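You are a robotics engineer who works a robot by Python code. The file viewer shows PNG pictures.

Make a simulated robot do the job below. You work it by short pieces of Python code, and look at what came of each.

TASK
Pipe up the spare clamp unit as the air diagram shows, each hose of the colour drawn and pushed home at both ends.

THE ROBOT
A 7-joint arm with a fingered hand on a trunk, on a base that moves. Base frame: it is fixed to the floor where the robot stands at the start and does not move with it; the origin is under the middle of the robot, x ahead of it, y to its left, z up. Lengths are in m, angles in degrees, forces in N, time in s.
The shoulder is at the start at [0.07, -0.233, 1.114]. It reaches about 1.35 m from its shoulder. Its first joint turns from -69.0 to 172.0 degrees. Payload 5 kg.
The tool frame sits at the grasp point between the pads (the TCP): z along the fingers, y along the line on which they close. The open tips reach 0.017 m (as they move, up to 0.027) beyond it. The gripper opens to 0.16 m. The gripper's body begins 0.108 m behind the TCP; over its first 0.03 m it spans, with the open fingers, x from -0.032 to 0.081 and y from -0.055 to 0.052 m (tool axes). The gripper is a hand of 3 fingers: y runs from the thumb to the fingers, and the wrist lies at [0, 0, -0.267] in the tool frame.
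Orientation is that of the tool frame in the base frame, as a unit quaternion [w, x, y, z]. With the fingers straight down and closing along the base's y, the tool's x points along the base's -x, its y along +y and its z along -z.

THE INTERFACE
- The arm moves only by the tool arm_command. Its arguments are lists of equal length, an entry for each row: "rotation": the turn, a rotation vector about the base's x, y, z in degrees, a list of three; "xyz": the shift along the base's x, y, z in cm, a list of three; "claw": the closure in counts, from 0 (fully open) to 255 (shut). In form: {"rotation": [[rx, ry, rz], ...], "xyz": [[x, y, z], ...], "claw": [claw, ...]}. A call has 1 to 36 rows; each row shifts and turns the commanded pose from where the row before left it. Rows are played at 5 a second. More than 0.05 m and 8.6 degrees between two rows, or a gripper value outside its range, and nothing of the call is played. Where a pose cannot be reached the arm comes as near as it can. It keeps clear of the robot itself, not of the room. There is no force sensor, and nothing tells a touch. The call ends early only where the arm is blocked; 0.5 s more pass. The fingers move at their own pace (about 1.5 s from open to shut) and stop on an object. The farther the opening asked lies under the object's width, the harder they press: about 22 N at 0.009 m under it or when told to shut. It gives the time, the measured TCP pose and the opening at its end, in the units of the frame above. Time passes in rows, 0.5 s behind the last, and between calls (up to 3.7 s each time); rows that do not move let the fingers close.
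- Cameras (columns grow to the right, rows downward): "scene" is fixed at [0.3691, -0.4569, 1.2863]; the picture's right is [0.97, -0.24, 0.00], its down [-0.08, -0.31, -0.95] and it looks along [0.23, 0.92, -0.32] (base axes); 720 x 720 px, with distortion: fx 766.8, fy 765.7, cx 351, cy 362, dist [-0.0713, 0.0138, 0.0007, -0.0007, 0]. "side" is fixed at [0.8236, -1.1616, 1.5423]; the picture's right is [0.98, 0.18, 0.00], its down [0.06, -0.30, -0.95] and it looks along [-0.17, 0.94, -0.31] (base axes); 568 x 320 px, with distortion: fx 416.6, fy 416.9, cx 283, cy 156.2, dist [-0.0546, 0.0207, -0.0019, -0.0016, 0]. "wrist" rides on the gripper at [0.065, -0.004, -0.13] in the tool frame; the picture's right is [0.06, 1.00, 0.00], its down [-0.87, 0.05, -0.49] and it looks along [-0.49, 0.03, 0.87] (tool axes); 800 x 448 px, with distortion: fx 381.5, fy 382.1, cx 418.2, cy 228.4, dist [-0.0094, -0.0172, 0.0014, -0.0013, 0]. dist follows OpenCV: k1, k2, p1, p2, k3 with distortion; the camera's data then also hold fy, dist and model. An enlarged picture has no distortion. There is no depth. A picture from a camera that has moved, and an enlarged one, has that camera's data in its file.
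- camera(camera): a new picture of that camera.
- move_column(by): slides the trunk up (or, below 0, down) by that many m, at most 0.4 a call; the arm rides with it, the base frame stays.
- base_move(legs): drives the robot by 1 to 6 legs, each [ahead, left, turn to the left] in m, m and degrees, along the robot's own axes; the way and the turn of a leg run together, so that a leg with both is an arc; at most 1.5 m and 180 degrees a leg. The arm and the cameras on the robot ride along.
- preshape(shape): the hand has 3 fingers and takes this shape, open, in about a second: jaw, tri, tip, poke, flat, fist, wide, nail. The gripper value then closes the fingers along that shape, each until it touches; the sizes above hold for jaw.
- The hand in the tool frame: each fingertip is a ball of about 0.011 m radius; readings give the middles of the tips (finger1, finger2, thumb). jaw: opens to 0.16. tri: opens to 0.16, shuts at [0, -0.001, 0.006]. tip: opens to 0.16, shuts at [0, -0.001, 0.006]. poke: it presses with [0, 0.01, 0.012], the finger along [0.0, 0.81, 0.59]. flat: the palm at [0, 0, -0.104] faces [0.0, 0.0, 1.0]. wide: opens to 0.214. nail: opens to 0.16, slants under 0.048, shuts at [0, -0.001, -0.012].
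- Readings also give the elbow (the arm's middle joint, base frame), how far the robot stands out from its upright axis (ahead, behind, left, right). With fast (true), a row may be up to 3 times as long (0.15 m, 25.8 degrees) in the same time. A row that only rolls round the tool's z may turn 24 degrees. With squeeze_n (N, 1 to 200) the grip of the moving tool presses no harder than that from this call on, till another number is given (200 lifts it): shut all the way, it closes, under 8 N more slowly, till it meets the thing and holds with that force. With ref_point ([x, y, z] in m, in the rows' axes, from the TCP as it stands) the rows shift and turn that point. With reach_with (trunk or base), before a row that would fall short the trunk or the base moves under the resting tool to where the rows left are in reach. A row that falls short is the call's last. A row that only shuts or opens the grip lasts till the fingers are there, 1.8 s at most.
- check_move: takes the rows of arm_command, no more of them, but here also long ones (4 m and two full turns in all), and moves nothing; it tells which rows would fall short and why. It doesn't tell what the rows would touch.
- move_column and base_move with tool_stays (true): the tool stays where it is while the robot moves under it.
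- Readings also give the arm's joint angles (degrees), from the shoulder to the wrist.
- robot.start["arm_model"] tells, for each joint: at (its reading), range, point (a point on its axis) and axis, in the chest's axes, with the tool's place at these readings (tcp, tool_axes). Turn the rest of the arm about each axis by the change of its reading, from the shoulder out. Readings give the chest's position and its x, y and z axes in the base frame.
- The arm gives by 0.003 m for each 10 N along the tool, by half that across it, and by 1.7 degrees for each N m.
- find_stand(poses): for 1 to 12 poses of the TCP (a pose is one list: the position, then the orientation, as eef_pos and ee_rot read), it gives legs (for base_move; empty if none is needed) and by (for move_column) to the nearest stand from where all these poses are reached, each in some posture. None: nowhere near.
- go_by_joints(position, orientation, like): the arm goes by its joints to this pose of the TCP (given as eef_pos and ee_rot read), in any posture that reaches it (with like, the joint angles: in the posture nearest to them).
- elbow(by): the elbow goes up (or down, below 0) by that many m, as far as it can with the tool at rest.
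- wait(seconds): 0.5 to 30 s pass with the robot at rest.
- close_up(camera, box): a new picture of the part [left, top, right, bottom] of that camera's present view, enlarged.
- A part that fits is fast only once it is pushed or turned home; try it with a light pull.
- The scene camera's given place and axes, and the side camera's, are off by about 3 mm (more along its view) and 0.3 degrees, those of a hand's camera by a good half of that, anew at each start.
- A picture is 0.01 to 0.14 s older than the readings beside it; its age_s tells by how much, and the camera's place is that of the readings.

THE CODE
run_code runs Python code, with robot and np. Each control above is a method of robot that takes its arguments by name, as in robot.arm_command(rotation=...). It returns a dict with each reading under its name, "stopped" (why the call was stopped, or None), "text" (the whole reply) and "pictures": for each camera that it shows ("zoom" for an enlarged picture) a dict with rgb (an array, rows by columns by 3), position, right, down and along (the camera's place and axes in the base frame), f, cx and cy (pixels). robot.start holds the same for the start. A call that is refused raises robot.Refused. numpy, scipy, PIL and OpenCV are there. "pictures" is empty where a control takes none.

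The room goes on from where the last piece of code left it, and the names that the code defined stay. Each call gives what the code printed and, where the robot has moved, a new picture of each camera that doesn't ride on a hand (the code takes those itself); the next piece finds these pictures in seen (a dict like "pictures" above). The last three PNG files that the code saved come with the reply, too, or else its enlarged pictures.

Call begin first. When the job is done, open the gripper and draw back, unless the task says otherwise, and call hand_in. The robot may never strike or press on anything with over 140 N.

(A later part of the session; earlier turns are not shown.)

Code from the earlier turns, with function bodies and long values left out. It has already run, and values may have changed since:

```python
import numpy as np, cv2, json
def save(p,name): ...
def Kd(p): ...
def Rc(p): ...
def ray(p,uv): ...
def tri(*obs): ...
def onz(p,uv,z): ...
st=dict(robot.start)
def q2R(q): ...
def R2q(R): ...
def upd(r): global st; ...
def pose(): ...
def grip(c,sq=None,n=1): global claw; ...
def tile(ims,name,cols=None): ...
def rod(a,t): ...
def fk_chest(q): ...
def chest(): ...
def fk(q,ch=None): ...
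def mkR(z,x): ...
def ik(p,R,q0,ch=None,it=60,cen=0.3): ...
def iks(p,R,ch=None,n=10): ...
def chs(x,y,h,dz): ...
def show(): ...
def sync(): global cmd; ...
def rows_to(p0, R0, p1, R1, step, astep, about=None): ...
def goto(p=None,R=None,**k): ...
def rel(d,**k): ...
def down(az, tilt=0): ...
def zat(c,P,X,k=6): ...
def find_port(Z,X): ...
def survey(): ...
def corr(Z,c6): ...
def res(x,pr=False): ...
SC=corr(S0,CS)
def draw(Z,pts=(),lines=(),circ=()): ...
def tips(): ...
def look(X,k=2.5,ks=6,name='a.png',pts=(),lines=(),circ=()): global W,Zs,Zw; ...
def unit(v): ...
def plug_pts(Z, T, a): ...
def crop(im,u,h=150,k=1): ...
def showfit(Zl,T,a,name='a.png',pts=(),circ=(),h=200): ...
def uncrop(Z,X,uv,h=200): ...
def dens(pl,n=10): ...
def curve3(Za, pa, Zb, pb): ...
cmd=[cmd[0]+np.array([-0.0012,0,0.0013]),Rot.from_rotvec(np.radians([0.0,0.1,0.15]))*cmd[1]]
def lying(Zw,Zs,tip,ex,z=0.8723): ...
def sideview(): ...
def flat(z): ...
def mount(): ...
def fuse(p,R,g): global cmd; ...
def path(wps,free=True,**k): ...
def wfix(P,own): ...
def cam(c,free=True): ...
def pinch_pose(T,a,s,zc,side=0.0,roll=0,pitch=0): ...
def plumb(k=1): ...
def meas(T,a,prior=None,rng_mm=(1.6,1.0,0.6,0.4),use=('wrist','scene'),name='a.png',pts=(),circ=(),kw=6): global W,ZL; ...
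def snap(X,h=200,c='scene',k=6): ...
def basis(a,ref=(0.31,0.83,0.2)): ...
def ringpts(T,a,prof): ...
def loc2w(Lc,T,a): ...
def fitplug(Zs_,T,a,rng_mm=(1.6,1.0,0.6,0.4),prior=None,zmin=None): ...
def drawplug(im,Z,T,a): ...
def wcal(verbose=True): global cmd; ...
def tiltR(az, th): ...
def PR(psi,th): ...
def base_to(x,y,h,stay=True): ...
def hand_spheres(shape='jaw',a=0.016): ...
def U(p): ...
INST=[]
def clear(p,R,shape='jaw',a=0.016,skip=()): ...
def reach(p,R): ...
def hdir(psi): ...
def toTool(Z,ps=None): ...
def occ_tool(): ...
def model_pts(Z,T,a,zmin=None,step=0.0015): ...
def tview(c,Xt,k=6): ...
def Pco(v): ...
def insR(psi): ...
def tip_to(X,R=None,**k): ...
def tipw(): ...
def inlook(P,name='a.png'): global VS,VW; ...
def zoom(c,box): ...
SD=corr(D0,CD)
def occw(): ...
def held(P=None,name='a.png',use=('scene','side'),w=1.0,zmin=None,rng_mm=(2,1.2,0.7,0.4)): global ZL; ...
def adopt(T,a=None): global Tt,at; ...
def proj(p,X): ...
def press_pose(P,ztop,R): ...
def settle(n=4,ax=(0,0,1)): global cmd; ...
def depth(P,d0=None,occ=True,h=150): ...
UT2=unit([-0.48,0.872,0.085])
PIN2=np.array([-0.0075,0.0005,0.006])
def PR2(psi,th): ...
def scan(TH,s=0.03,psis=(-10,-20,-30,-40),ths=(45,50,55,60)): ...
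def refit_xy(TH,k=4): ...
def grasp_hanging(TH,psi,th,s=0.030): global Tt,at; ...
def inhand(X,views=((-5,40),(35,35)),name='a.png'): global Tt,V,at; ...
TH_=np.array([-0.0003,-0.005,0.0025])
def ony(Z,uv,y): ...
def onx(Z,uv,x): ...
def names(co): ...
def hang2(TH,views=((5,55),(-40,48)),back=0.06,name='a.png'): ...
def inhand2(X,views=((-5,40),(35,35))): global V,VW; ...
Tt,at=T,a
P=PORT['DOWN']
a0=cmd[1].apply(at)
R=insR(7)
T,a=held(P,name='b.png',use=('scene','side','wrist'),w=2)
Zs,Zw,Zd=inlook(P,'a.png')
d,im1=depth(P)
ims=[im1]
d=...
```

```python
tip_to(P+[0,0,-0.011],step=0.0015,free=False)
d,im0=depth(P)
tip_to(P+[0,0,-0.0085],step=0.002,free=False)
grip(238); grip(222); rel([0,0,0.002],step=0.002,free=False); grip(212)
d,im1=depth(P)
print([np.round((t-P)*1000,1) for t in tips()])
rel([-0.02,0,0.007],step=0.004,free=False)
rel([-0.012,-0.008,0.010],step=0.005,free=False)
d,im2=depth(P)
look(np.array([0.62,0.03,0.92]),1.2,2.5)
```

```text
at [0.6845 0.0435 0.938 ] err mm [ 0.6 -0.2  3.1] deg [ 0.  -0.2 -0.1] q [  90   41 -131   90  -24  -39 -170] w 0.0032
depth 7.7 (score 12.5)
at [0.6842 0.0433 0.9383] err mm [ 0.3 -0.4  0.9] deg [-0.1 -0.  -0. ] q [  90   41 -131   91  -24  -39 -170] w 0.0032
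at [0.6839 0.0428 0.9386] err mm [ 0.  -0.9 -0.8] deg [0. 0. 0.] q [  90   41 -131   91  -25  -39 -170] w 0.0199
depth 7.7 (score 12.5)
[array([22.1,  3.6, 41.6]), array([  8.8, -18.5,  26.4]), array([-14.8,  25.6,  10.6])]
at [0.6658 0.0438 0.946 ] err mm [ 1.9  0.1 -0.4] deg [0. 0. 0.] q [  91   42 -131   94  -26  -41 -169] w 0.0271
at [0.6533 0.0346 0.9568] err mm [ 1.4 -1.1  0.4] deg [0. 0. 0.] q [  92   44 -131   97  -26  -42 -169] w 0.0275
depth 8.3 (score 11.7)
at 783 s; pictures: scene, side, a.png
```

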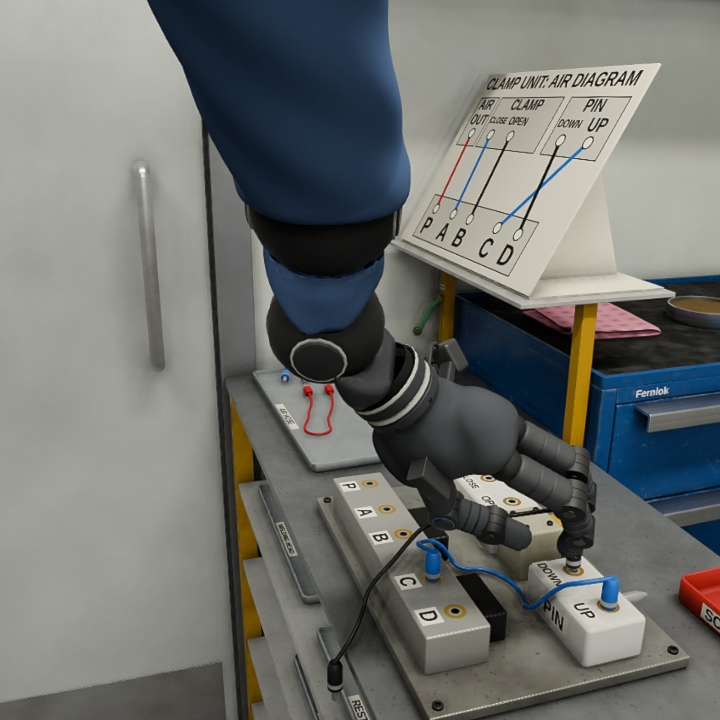

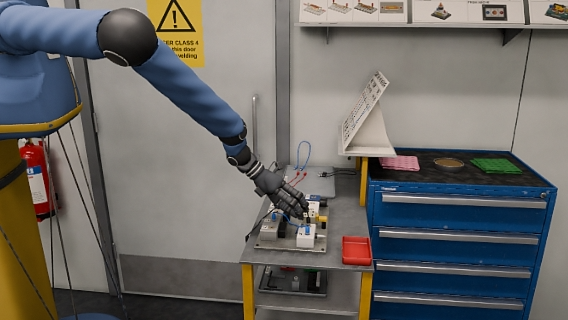

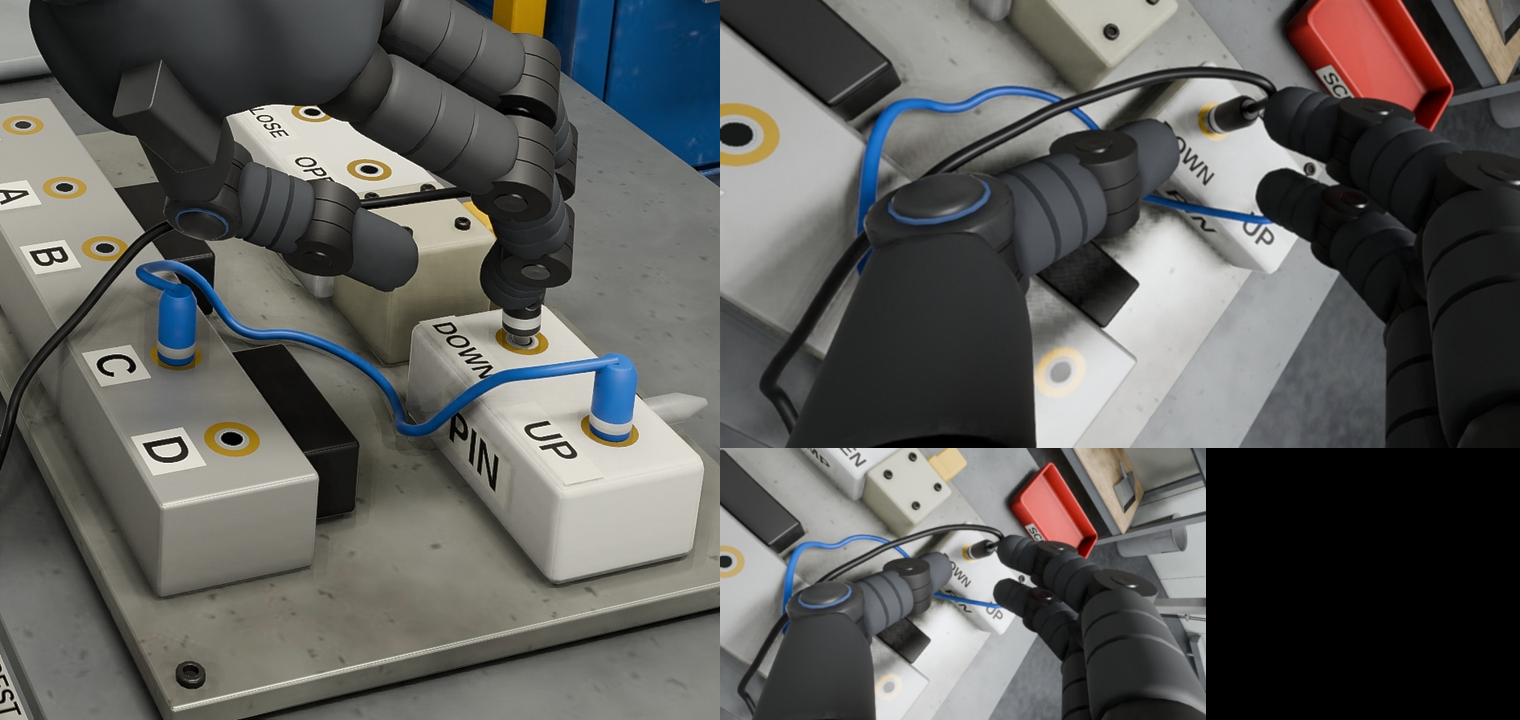

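```python
rel([-0.008,-0.02,0.02],step=0.006)
rel([-0.01,-0.005,0.05],step=0.01)
d,im=depth(P)
def press_prep(P):
    R=down(0); z0=P[2]+0.0392-0.009
    grip(255,sq=200)
    goto(press_pose(P,z0+0.08,R),R,step=0.015,astep=4,verbose=False)
    goto(press_pose(P,z0+0.02,R),R,step=0.01); settle(2)
    print(st['fingertips'])
press_prep(P)
look(np.array([0.60,0.03,0.90]),1.2,2.2)
```

```text
at [0.6459 0.0163 0.9768] err mm [2.  0.5 0.5] deg [0. 0. 0.] q [  94   46 -131  100  -27  -42 -170] w 0.0276
at [0.6358 0.0106 1.0287] err mm [ 1.2 -0.3  2.2] deg [0. 0. 0.] q [  99   48 -132  104  -33  -42 -166] w 0.0276
depth 8.3 (score 11.9)
at [0.686  0.0327 0.9755] err mm [-0.9  1.8 -0.6] deg [-0.2  0.6  0.3] q [  89   32 -115   59  -67   12 -130] w 0.0
settle [-0.4  1.2 -0.4] sd [0.1 0.2 0.4]
[[0.0156, 0.0051, 0.0052], [-0.0151, 0.0042, 0.0052], [-0.0002, -0.004, 0.0036]]
at 794 s; pictures: scene, side, a.png
```

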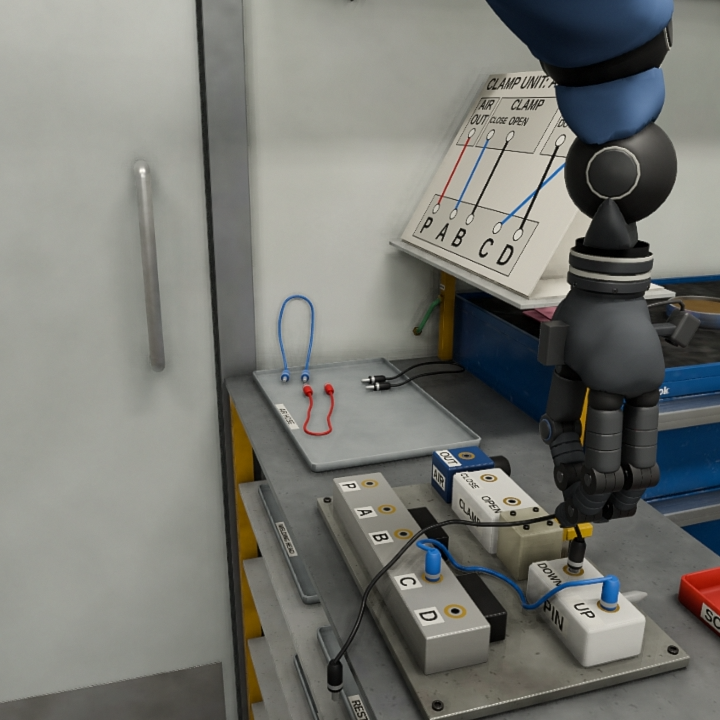

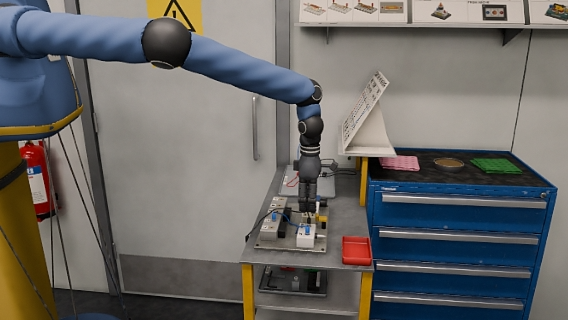

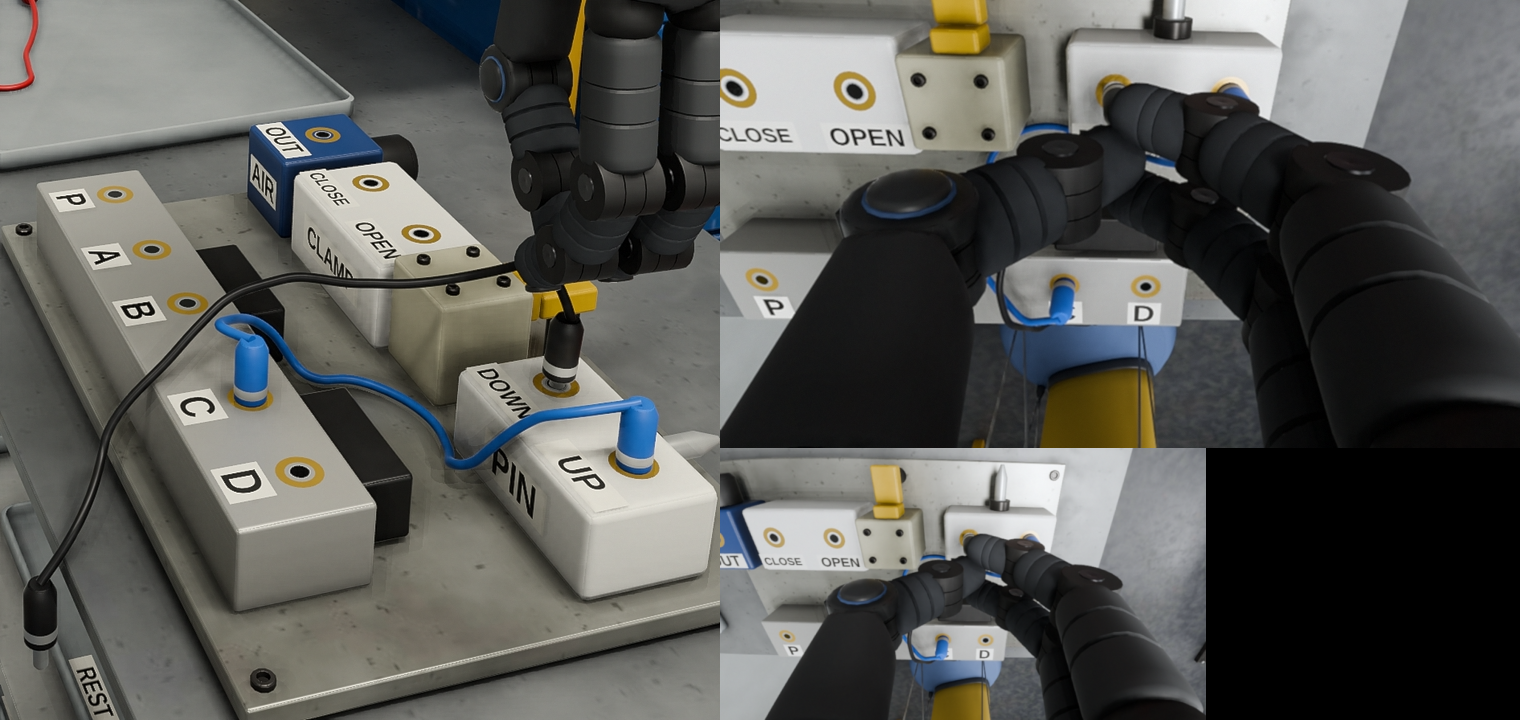

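```python
def press(P,overs=(0.002,0.006,0.009,0.011)):
    global TH_
    R=cmd[1]; z0=P[2]+0.0392-0.009; ims=[]
    t=st['fingertips'][2]; TH_=np.array([t[0],t[1],0.0025])
    goto(press_pose(P,z0+0.004,R),step=0.004,free=False)
    for over in overs:
        goto(press_pose(P,z0-over,R),step=0.002,free=False)
        d,im=depth(P); ims.append(im)
        if d>0.0128: break
    goto(press_pose(P,z0+0.04,R),step=0.005,free=False)
    d,im=depth(P); ims.append(im); tile(ims,'b.png'); return d
press(P)
rel([0,0,0.04],step=0.01)
look(np.array([0.58,0.03,0.90]),1.2,2.0)
```

```text
at [0.6876 0.0318 0.9612] err mm [ 0.8 -0.1  1.1] deg [ 0.   0.1 -0.1] q [  88   31 -116   58  -66   12 -131] w 0.0
at [0.6877 0.0313 0.9571] err mm [ 0.9 -0.6  3. ] deg [ 0.4 -0.3 -0.1] q [  88   31 -115   58  -66   12 -131] w 0.0
depth 8.4 (score 9.9)
at [0.6877 0.0329 0.9559] err mm [0.9 1.  5.8] deg [ 0.5 -0.4 -0.1] q [  88   31 -115   58  -66   12 -131] w 0.0
depth 8.3 (score 9.9)
at [0.6881 0.0327 0.9549] err mm [1.3 0.8 7.8] deg [ 0.5 -0.4  0. ] q [  87   31 -115   57  -66   12 -131] w 0.0
depth 8.4 (score 10.1)
at [0.688  0.0331 0.9545] err mm [1.2 1.2 9.4] deg [ 0.5 -0.6  0.1] q [  87   31 -115   57  -66   12 -131] w 0.0
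depth 8.5 (score 10.3)
at [0.688  0.0294 0.9963] err mm [ 1.2 -2.5  0.2] deg [-0.1 -0.3 -0.1] q [  90   32 -115   60  -68   12 -130] w 0.0
depth 8.6 (score 13.5)
at [0.6865 0.0309 1.0362] err mm [-0.3 -1.   0.1] deg [-0.1 -0.3 -0.1] q [  95   33 -117   63  -70   14 -129] w 0.0
at 805 s; pictures: scene, side, b.png, a.png
```

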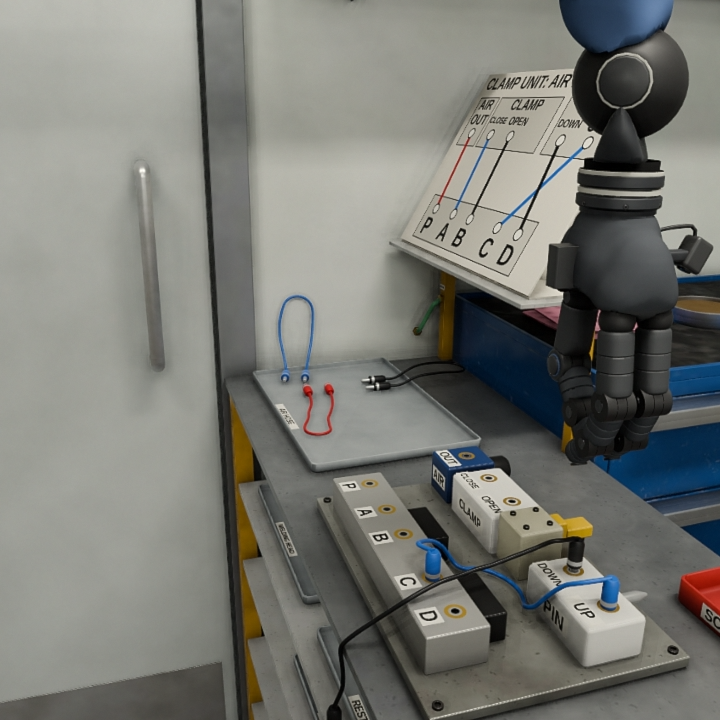

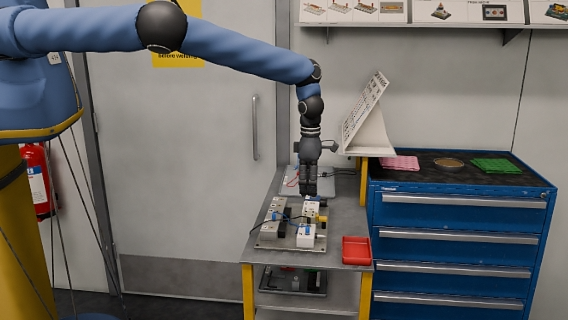

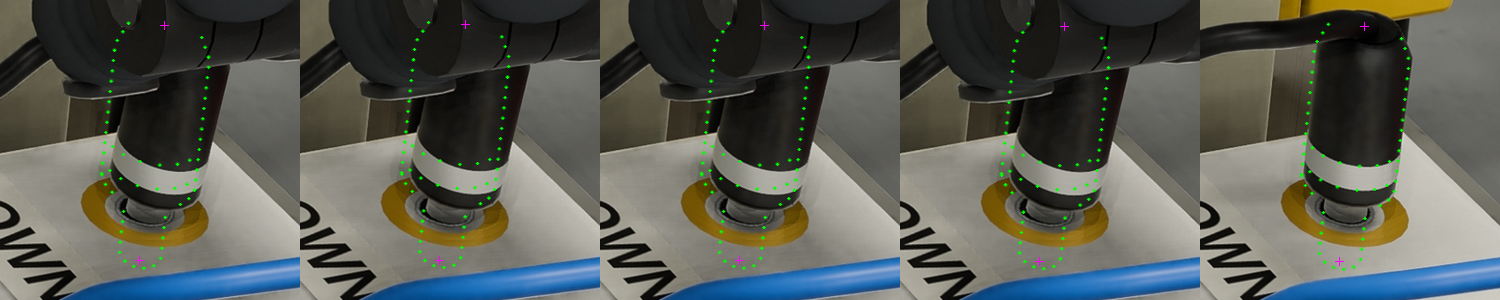

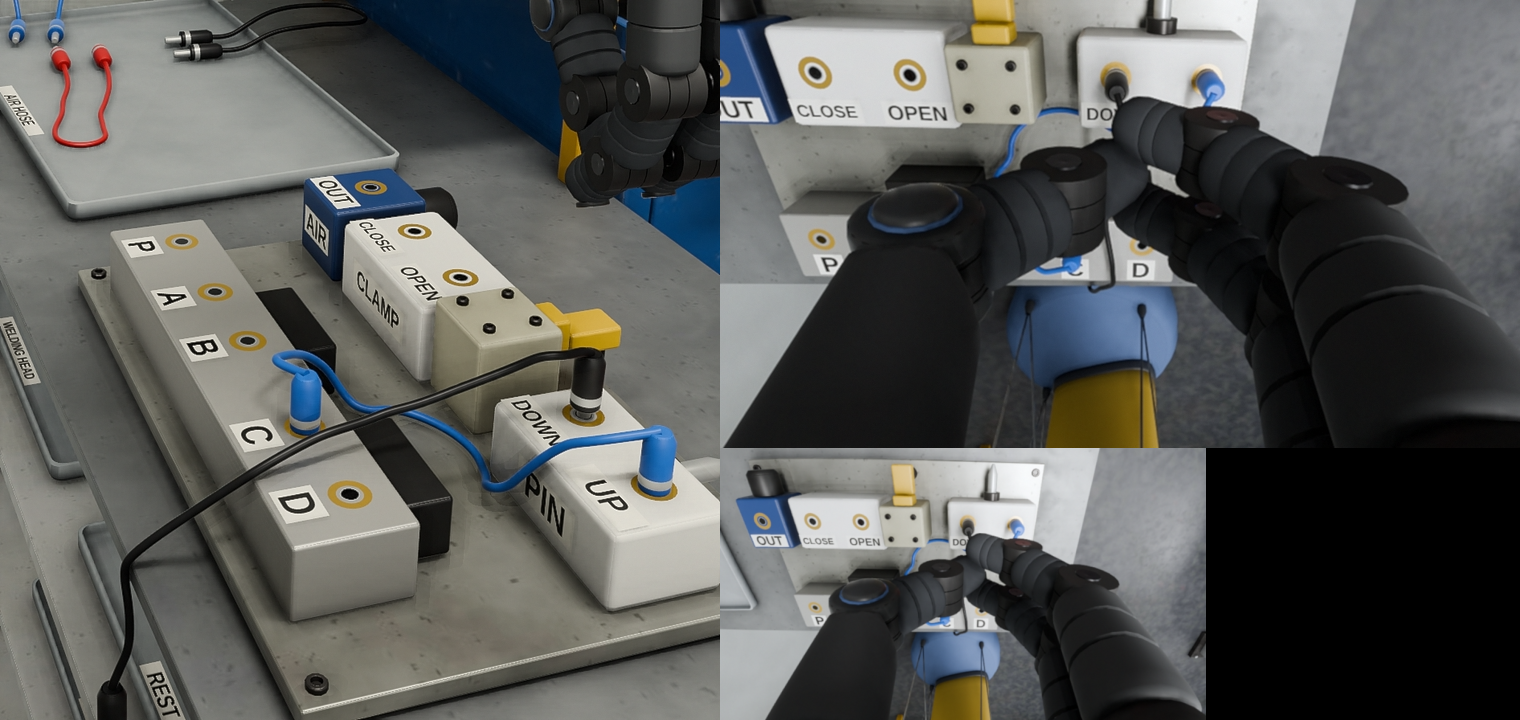

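```python
def lean(P,d=0.0085,name='a.png',use=('scene','side')):
    Zl=[]
    for c in use:
        Z=zat(c,SC if c=='scene' else SD if c=='side' else cam('wrist',free=False),P+[0,0,0.012],6 if c!='wrist' else 3); Z['occ']=occw(); Zl.append(Z)
    T,a=fitplug(Zl,P-[0,0,d],np.array([0,0,1.]),rng_mm=(2,1.2,0.7,0.4),zmin=P[2]+0.001,prior=lambda T,a:np.r_[np.tile((T+a*0.004-P)[:2]*300,10),np.tile(a[:2]*0.5,2)])
    ims=[crop(drawplug(Z['rgb'].copy(),Z,T,a),proj(Z,P+[0,0,0.012]),150//(2 if Z['rgb'].shape[0]<400 else 1),2 if Z['rgb'].shape[0]<400 else 1) for Z in Zl]
    print('lean',np.round(np.degrees(a[:2]),1),'depth',round((P[2]-T[2])*1000,1),'top off',np.round((T+a*0.0392-P)[:2]*1000,1))
    if name: tile(ims,name)
    return T,a,ims
T,a,ims0=lean(P,name=None,use=('scene','side','wrist'))
R=down(0); z0=P[2]+0.0392-0.009
goto(press_pose(P,z0+0.012,R),R,step=0.01); settle(3)
off=np.array([0.0005,-0.0005,0])
goto(press_pose(P+off,z0+0.004,R),step=0.004,free=False)
goto(press_pose(P+off,z0+0.0,R),step=0.002,free=False)
T,a,ims1=lean(P,name=None)
tile(ims0+ims1,'a.png')
```

```text
lean [-0.4 -1.7] depth 8.1 top off [-0.1 -1. ]
at [0.6872 0.0307 0.9676] err mm [ 0.4 -1.2 -0.5] deg [ 0.1 -0.1 -0.2] q [  92   32 -119   61  -65   14 -128] w 0.0
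settle [ 0.1 -0.7 -0.2] sd [0.1 0.1 0.4]
at [0.6881 0.0322 0.96  ] err mm [ 0.8  0.8 -0.1] deg [-0.1  0.1 -0. ] q [  91   32 -119   61  -64   14 -128] w 0.0
at [0.6879 0.0322 0.9578] err mm [0.6 0.8 1.7] deg [ 0. -0. -0.] q [  91   32 -119   61  -64   14 -128] w 0.0
lean [-0.3 -1.1] depth 8.1 top off [-0.1 -0.7]
at 814 s; pictures: scene, side, a.png
```

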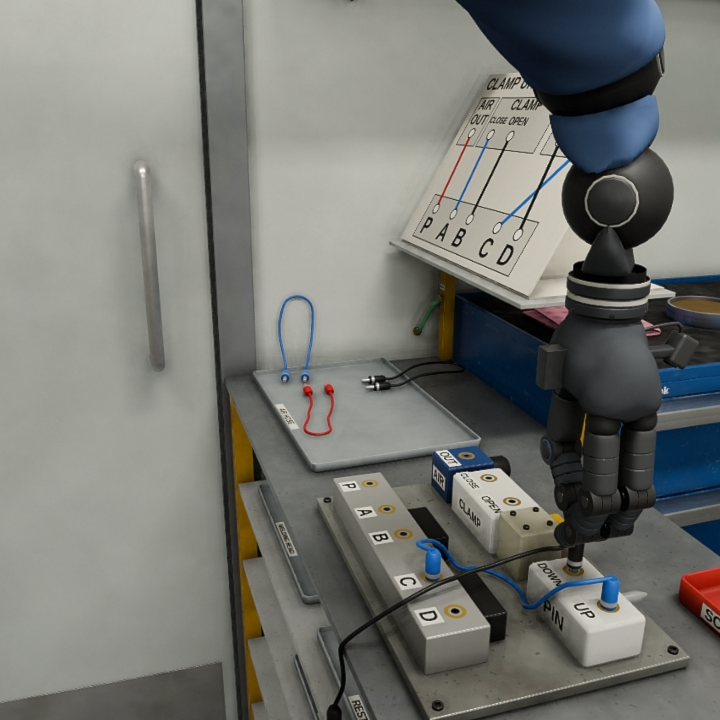

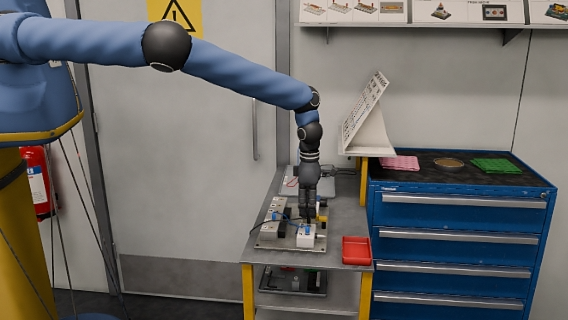

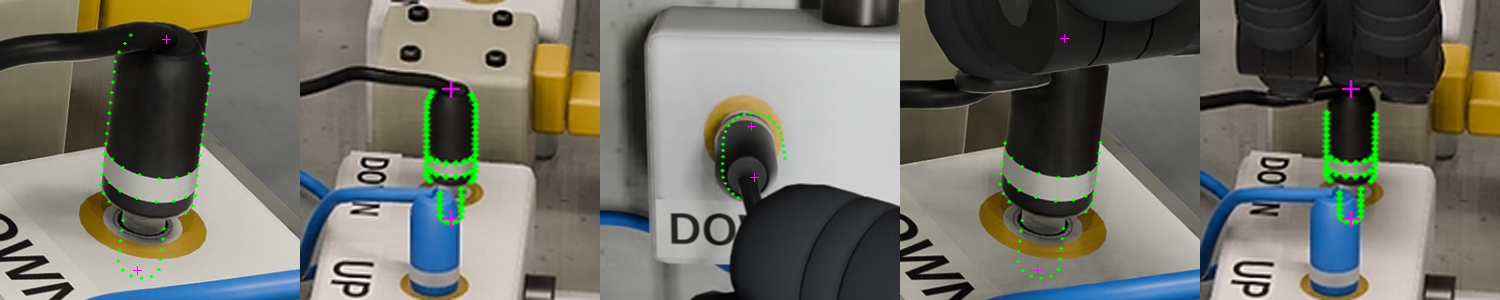

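```python
ims=[]
for over in (0.003,0.006,0.009):
    goto(press_pose(P+off,z0-over,R),step=0.002,free=False)
    d,im=depth(P); ims.append(im)
    if d>0.0128: break
    T,a,i_=lean(P,d=d,name=None)
    if np.hypot(*a[:2])>0.06: break
tile(ims,'a.png')
```

```text
at [0.6888 0.0331 0.9573] err mm [1.5 1.7 4.2] deg [ 0.   0.1 -0. ] q [  91   31 -119   60  -64   14 -128] w 0.0
depth 8.7 (score 13.5)
lean [ 0.8 -0.3] depth 8.7 top off [ 0.5 -0.2]
at [0.689  0.0329 0.9548] err mm [1.7 1.5 4.7] deg [ 0.3 -0.   0.1] q [  90   31 -119   60  -64   14 -128] w 0.0
depth 11.8 (score 12.3)
lean [ 0.8 -1.1] depth 11.8 top off [ 0.6 -0.7]
at [0.6887 0.0319 0.9518] err mm [1.4 0.5 4.7] deg [ 0.3 -0.2  0.1] q [  90   31 -119   60  -64   14 -128] w 0.0
depth 13.6 (score 13.1)
at 816 s; pictures: scene, side, a.png
```

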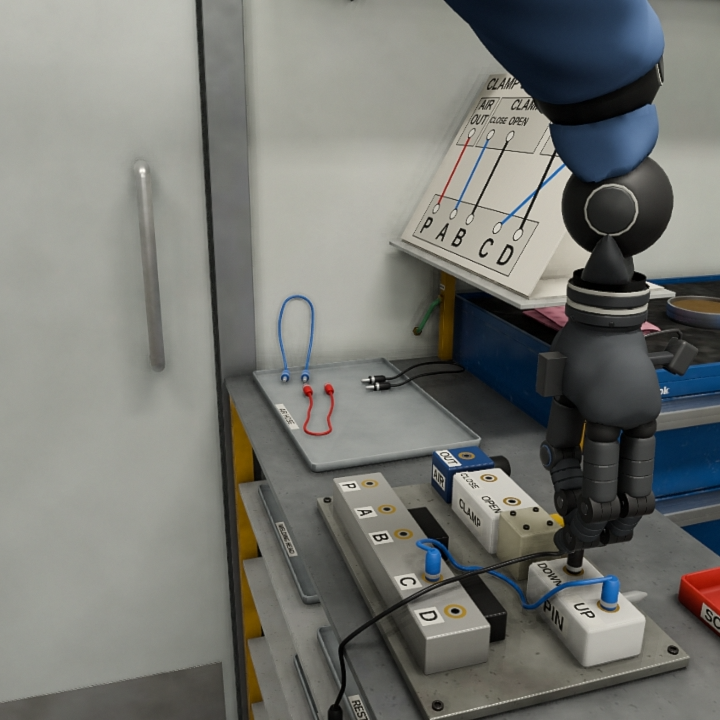

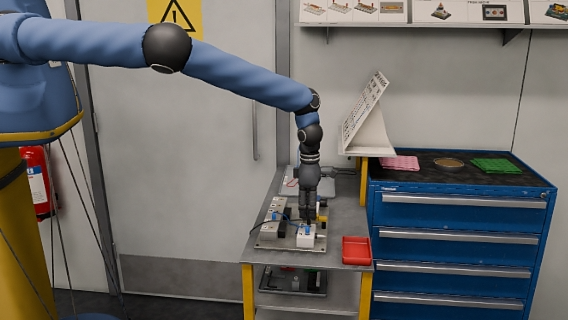

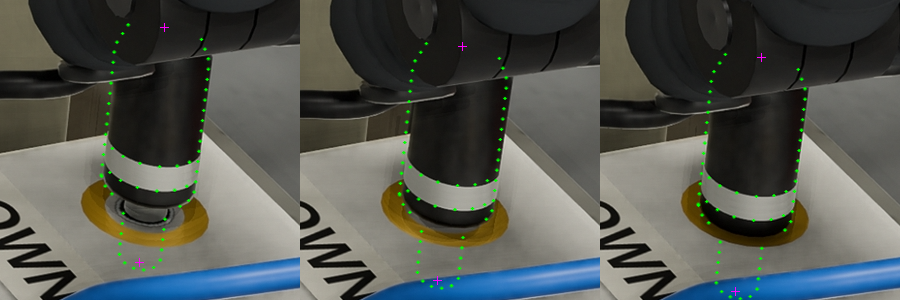

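```python
goto(press_pose(P+off,z0-0.011,R),step=0.002,free=False); d,im=depth(P)
goto(press_pose(P+off,z0+0.03,R),step=0.005,free=False); d,im=depth(P)
INST.append('DOWN')
goto([0.62,0.04,1.03],step=0.015)
grip(203)
goto([0.42,0.06,1.0],PR2(-30,48),step=0.02,astep=4)
base_to(-0.34,-0.03,20)
TH=np.array([0.478,0.04,0.765]); R=PR2(-30,48)
goto(TH+[0,0,0.03]-R.apply(PIN2)-0.085*hdir(-30),R,step=0.02); settle(2)
look(TH+[0,0,0.03],2.0,4,pts=[TH])
```

```text
at [0.6888 0.0322 0.9515] err mm [1.5 0.8 6.4] deg [ 0.4 -0.   0.1] q [  90   31 -119   60  -64   14 -128] w 0.0
depth 13.6 (score 13.0)
at [0.6867 0.0318 0.9847] err mm [-0.6  0.4 -1.4] deg [-0.1  0.1  0.1] q [  93   32 -119   62  -66   14 -127] w 0.0
depth 13.6 (score 13.3)
at [0.6214 0.0394 1.0296] err mm [ 1.4 -0.6 -0.4] deg [-0.1 -0.   0.1] q [  96   38 -116   77  -68    9 -119] w 0.0
at [0.4199 0.0594 1.0001] err mm [-0.1 -0.6  0.1] deg [ 0.4  0.2 -0.1] q [ 101    6 -146  112  -82  -25  -47] w 0.0317
base [-0.336, -0.0312, 20.0] tool err [1.  3.5 1.1] q [ 100.   -1. -141.  103.  -84.  -18.  -49.] elbow [0.3208, 0.0, 1.5835]
at [0.4073 0.0864 0.8044] err mm [ 0.6 -0.   0.9] deg [-0.2 -0.   0. ] q [  81   -6 -146   82  -79  -25  -53] w 0.0317
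settle [-0.  -0.2  0.5] sd [0.3 0.2 0.5]
at 832 s; pictures: scene, side, a.png
```

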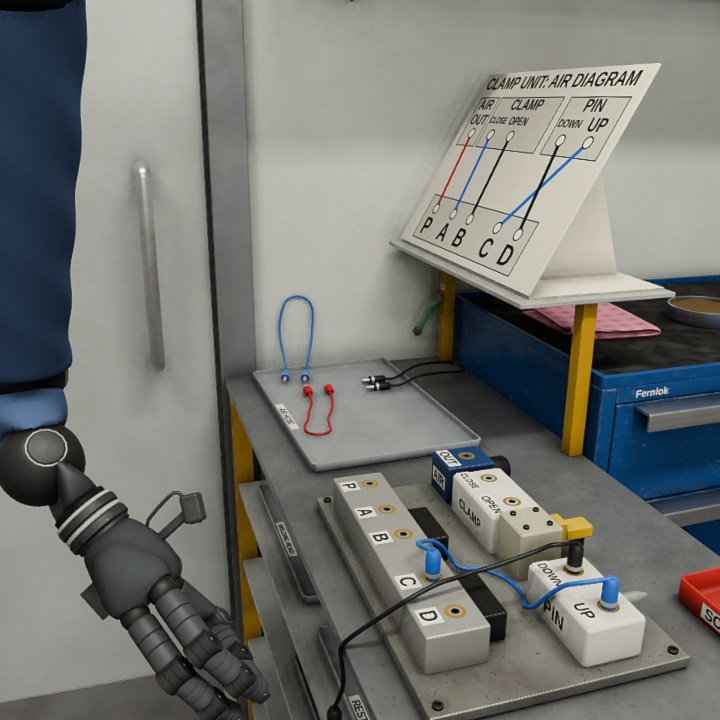

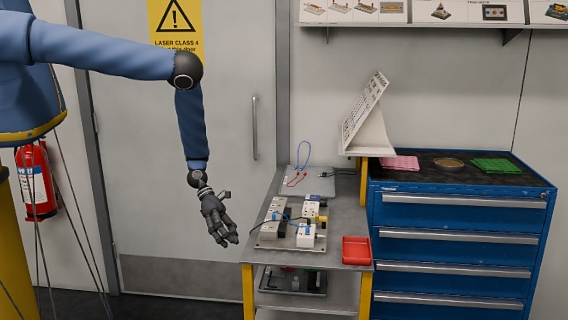

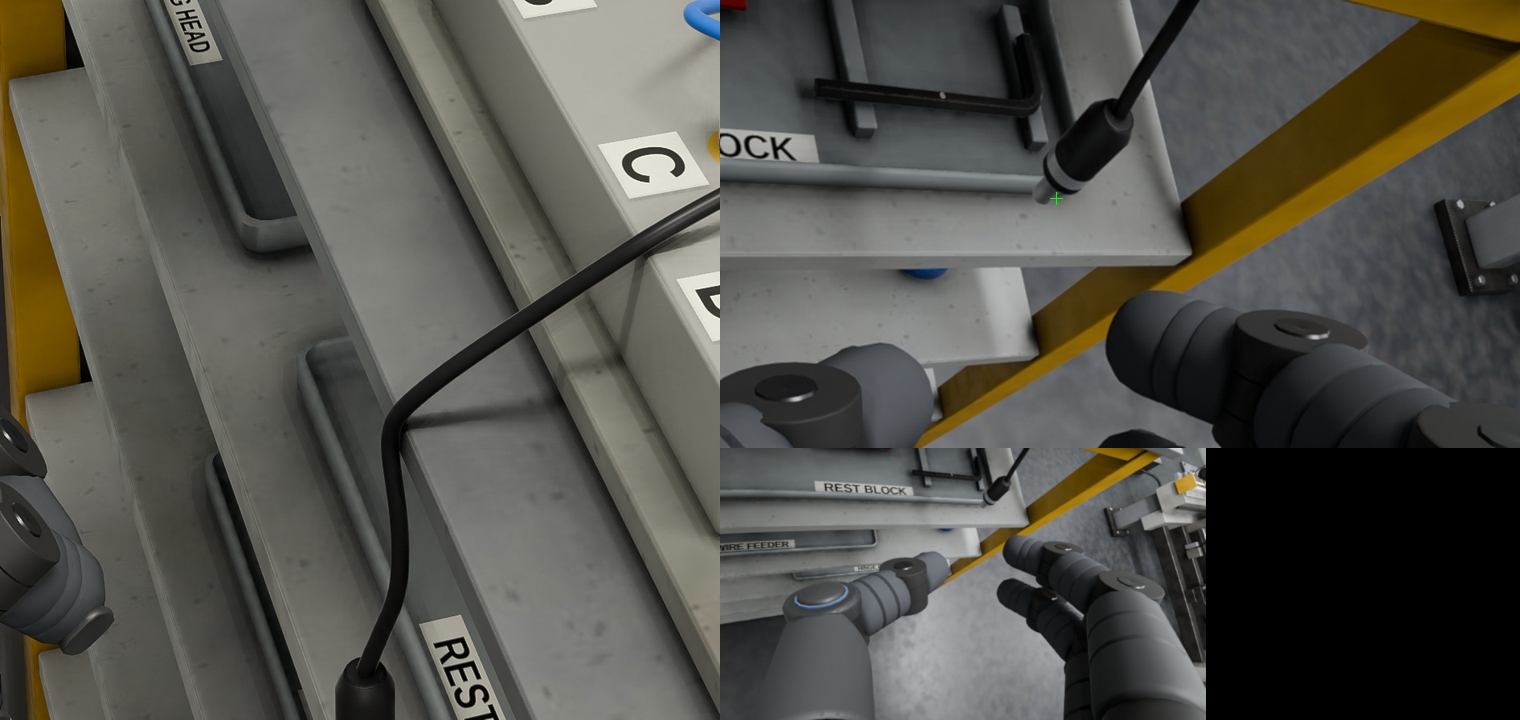

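```python
Xt,e=tri((Zs,(367,670)),(Zw,(1122-720,110))); print(Xt,e)
TH=Xt-[0,0,0.0392]
TH=hang2(TH,views=((0,55),(-40,48)),back=0.065)
scan(TH)
```

```text
[0.4798 0.0439 0.8037] [0.0004 0.0004]
at [0.4144 0.0478 0.8025] err mm [ 0.6 -0.7 -0.4] deg [ 0.2  0.3 -0.2] q [  78    4 -147   95  -78  -62  -66] w 0.0317
settle [ 0.8 -0.9 -0.3] sd [0.7 0.7 0.6]
at [0.4316 0.0907 0.803 ] err mm [-1.3  1.5  0.1] deg [-0.1 -0.3  0.1] q [  78   -4 -139   72  -84  -22  -55] w 0.0317
settle [-0.1 -0.  -0.4] sd [0.7 0.8 0.6]
hang [0.4795 0.043  0.7619] [ 0.0064 -0.0143  0.9999] moved [-0.3 -0.9 -2.6]
-10 ['45:rail -12 ok', '50:rail -10 ok', '55:rail -9 ok', '60:rail -6 ok']
-20 ['45:rail -8 ok', '50:rail -8 ok', '55:rail -5 ok', '60:rail -4 ok']
-30 ['45:rail -5 ok', '50:rail -4 ok', '55:rail -3 ok', '60:rail -2 NO']
-40 ['45:rail -1 ok', '50:rail -0 ok', '55:rail -0 ok', '60:rail 0 NO']
at 840 s; pictures: scene, side, a.png
```

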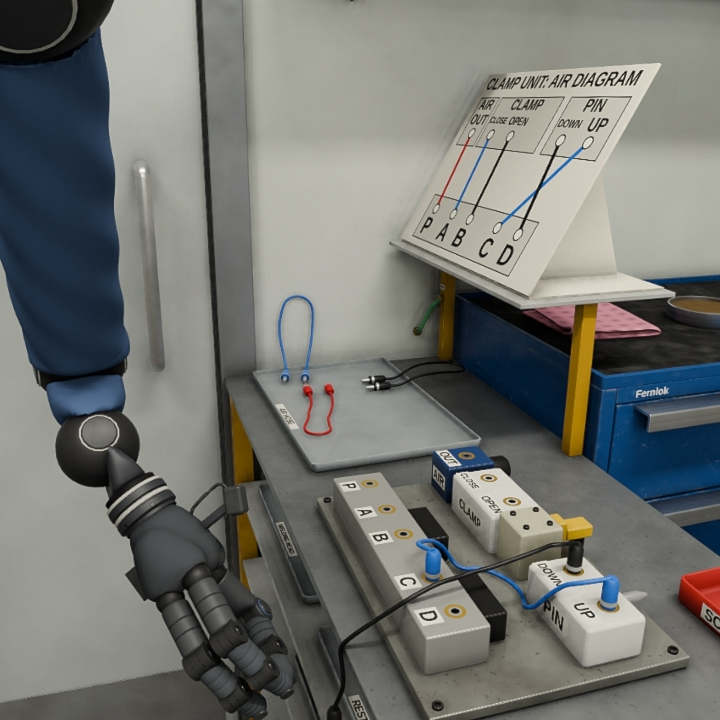

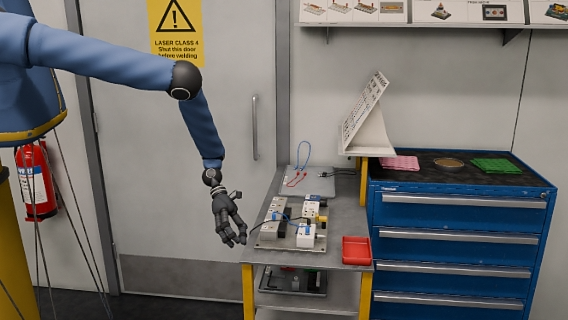

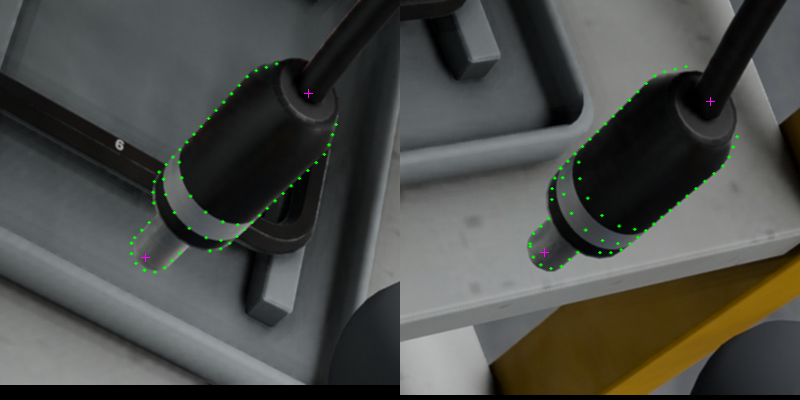

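```python
for a_ in (0.027,0.022):
  for psi in (-38,-44,-50,-56):
    row=[]
    for th in (44,48,52):
        R=PR2(psi,th); p=TH+[0,0,0.03]-R.apply(PIN2); c=clear(p,R,a=a_); k=list(c)[0]
        row.append('%d:%s %.0f %s'%(th,k,c[k],'ok' if reach(p,R) else 'NO'))
    print(a_,psi,row)
print(st['fingertips'])
```

```text
0.027 -38 ['44:rail -2 ok', '48:rail -1 ok', '52:rail -1 ok']
0.027 -44 ['44:rail -4 ok', '48:rail -1 ok', '52:rail 1 ok']
0.027 -50 ['44:rail -12 ok', '48:rail -9 ok', '52:rail -5 ok']
0.027 -56 ['44:rail -16 ok', '48:rail -11 ok', '52:rail -8 ok']
0.022 -38 ['44:rail -3 ok', '48:rail -2 ok', '52:rail -1 ok']
0.022 -44 ['44:rail -3 ok', '48:rail -1 ok', '52:rail 1 ok']
0.022 -50 ['44:rail -11 ok', '48:rail -9 ok', '52:rail -5 ok']
0.022 -56 ['44:rail -16 ok', '48:rail -12 ok', '52:rail -8 ok']
[[0.015, 0.0274, 0.0059], [-0.0151, 0.0274, 0.0072], [0.0009, -0.0284, 0.0053]]
at 840 s; pictures: scene, side
```

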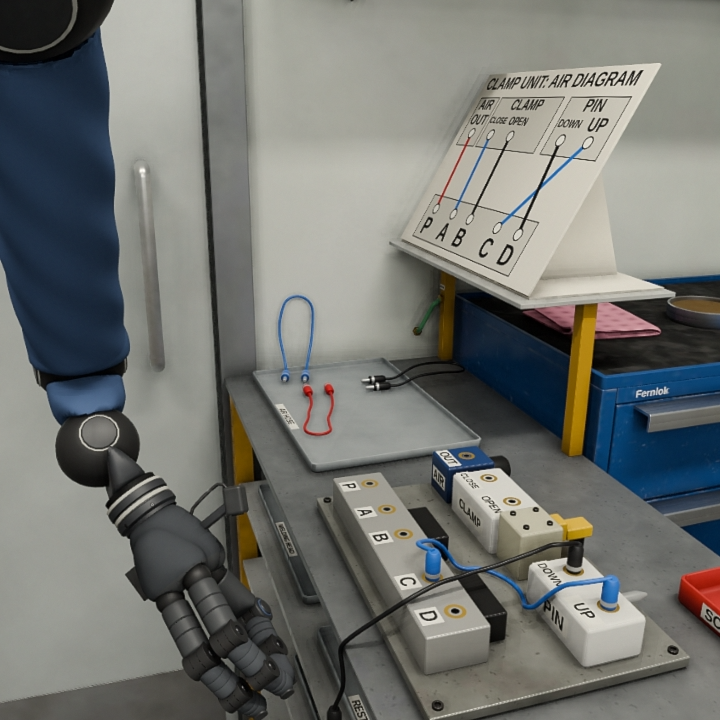

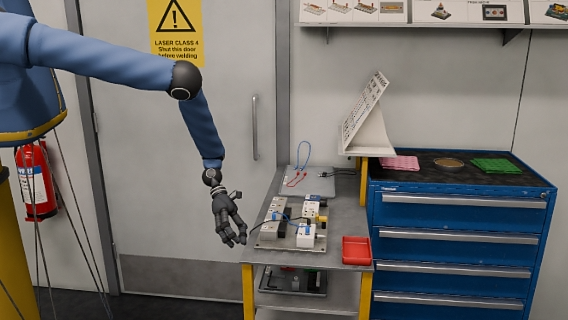

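```python
def grasp2(TH,psi,th,s=0.030):
    global Tt,at
    R=PR2(psi,th); h=hdir(psi); ims=[]
    pp=lambda T:T+[0,0,s]-R.apply(PIN2)
    goto(pp(TH)-0.04*h+[-0.005,0,0],R,step=0.01,astep=3); settle(2)
    TH,im=refit_xy(TH); ims.append(im)
    goto(pp(TH)+R.apply(UT2)*0.001,step=0.004,free=False); upd(robot.wait(seconds=1))
    print('pose err',np.round((pose()[0]-cmd[0])*1000,1))
    TH,im=refit_xy(TH); ims.append(im)
    goto(pp(TH),step=0.003,free=False)
    grip(222); grip(255,sq=6); print(st['fingertips'])
    grip(255,sq=14,n=4); print(st['fingertips'])
    p0=cmd[0].copy()
    wp=[p0+d for d in np.array([[-0.014,0.002,0.003],[-0.027,0.003,0.016],[-0.036,0.003,0.05],[-0.036,0.003,0.10]])]
    print([list(clear(p,R,a=0.002).items())[0] for p in wp])
    path([(p,None) for p in wp[:2]],step=0.005); print(st['fingertips'])
    W=cam('wrist'); X=cmd[0]+cmd[1].apply(PIN2); Z=zat('wrist',W,X,3); ims.append(crop(Z['rgb'],proj(Z,X),170))
    tile(ims,'a.png')
    at=unit(R.inv().apply([0,0,1.])+np.array([-0.12,0.075,-0.05])); Tt=np.array([-0.0082,0.002,0.0065])-at*0.027
    return wp
wp=grasp2(TH+[0,0,0.0005],-42,51)
print(Tt,at)
```

```text
at [0.4471 0.0733 0.8   ] err mm [-0.4 -0.1 -0.8] deg [-0.1  0.4  0.3] q [  77   -5 -142   70  -84  -20  -55] w 0.0317
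settle [-0.   0.4  0.3] sd [0.4 0.7 0.4]
refit [-0.3  1.1 -0.1]
at [0.4823 0.0485 0.8001] err mm [ 1.   1.5 -0.6] deg [-0.  -0.  -0.2] q [  78   -2 -143   69  -82  -21  -58] w 0.0317
pose err [ 0.7  1.7 -0.5]
refit [-0.1 -0.5 -0. ]
at [0.482  0.0487 0.8002] err mm [ 0.1  1.5 -0.5] deg [-0.   0.2 -0.1] q [  78   -2 -143   69  -82  -21  -58] w 0.0317
[[0.0142, 0.0051, 0.0073], [-0.0159, 0.0141, 0.0053], [-0.0003, -0.0159, 0.0048]]
[[0.0152, 0.0018, 0.0041], [-0.0159, 0.0141, 0.0053], [0.0006, -0.0122, 0.0029]]
[('rail', np.float64(7.2)), ('rail', np.float64(13.1)), ('top', np.float64(15.0)), ('top', np.float64(38.8))]
at [0.4545 0.0523 0.8162] err mm [-0.4  2.1 -0.5] deg [0.2 0.  0. ] q [  79   -3 -143   73  -84  -21  -54] w 0.0029
[[0.0152, 0.0018, 0.0041], [-0.0159, 0.0141, 0.0053], [0.0006, -0.0122, 0.0029]]
[-0.0227 -0.0115  0.0249] [ 0.5373  0.4988 -0.68  ]
at 851 s; pictures: scene, side, a.png
```

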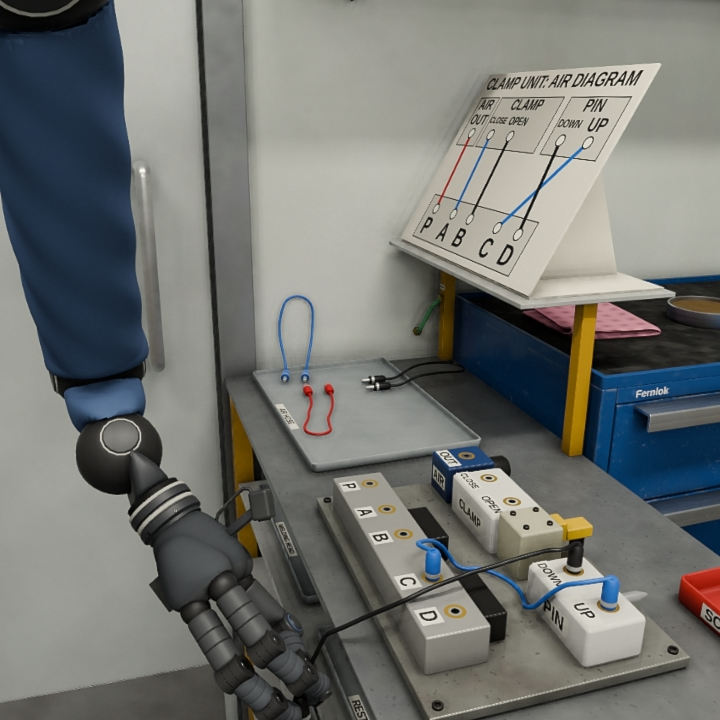

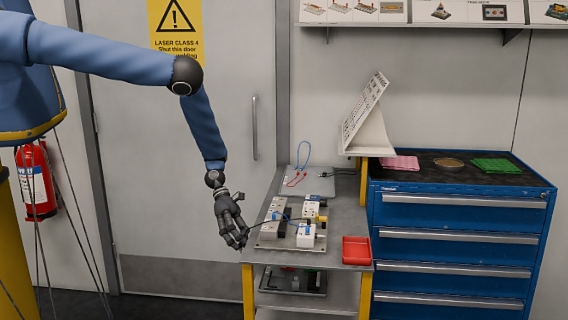

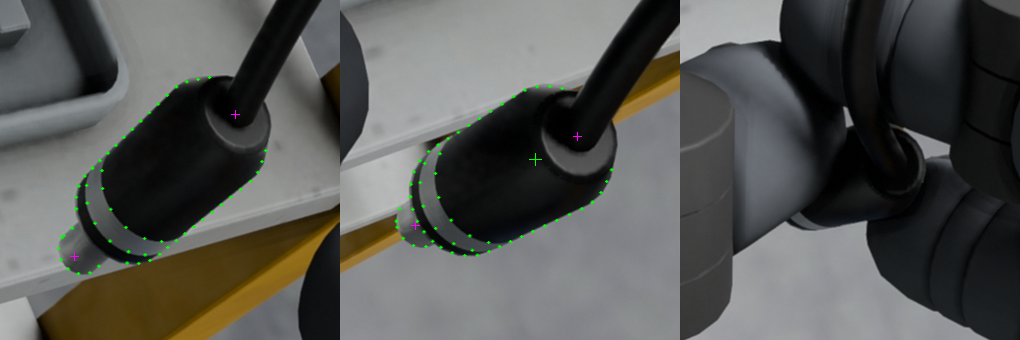

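```python
path([(wp[2]+[0.002,0,0],None),(wp[3]+[0.004,0,0],None)],step=0.008)
tip_to([0.49,0.04,0.95],step=0.01)
tip_to([0.52,0.04,0.99],PR2(-20,44),step=0.01,astep=3)
base_to(-0.34,0.05,20)
T,a=inhand2([0.53,0.04,0.99])
```

```text
at [0.4502 0.0491 0.9012] err mm [ 0.3 -1.1  0.5] deg [ 0.1  0.  -0.3] q [  88   -3 -144   84  -84  -15  -49] w 0.0026
at [0.4901 0.0445 0.9845] err mm [ 0.3  0.1 -0.8] deg [ 0.1  0.  -0.2] q [  95   -2 -145   87  -82  -11  -52] w 0.0026
at [0.5223 0.0427 1.0243] err mm [ 0.2  0.3 -1.1] deg [ 0.1 -0.1 -0.1] q [ 103    8 -143  100  -71  -26  -72] w 0.0026
base [-0.3405, 0.0518, 20.2] tool err [-0.1  0.3 -0.9] q [ 105.   15. -146.  106.  -69.  -31.  -74.] elbow [0.3534, -0.0785, 1.6412]
settle [ 0.3 -1.   0.6] sd [0.3 0.2 0.4]
settle [-0.6 -0.5  0.7] sd [0.8 1.  0.2]
shift [1.1 1.1 2.1] turn 5.9 s 0.0275 tilt 41.4
at 868 s; pictures: scene, side, b.png, a.png
```

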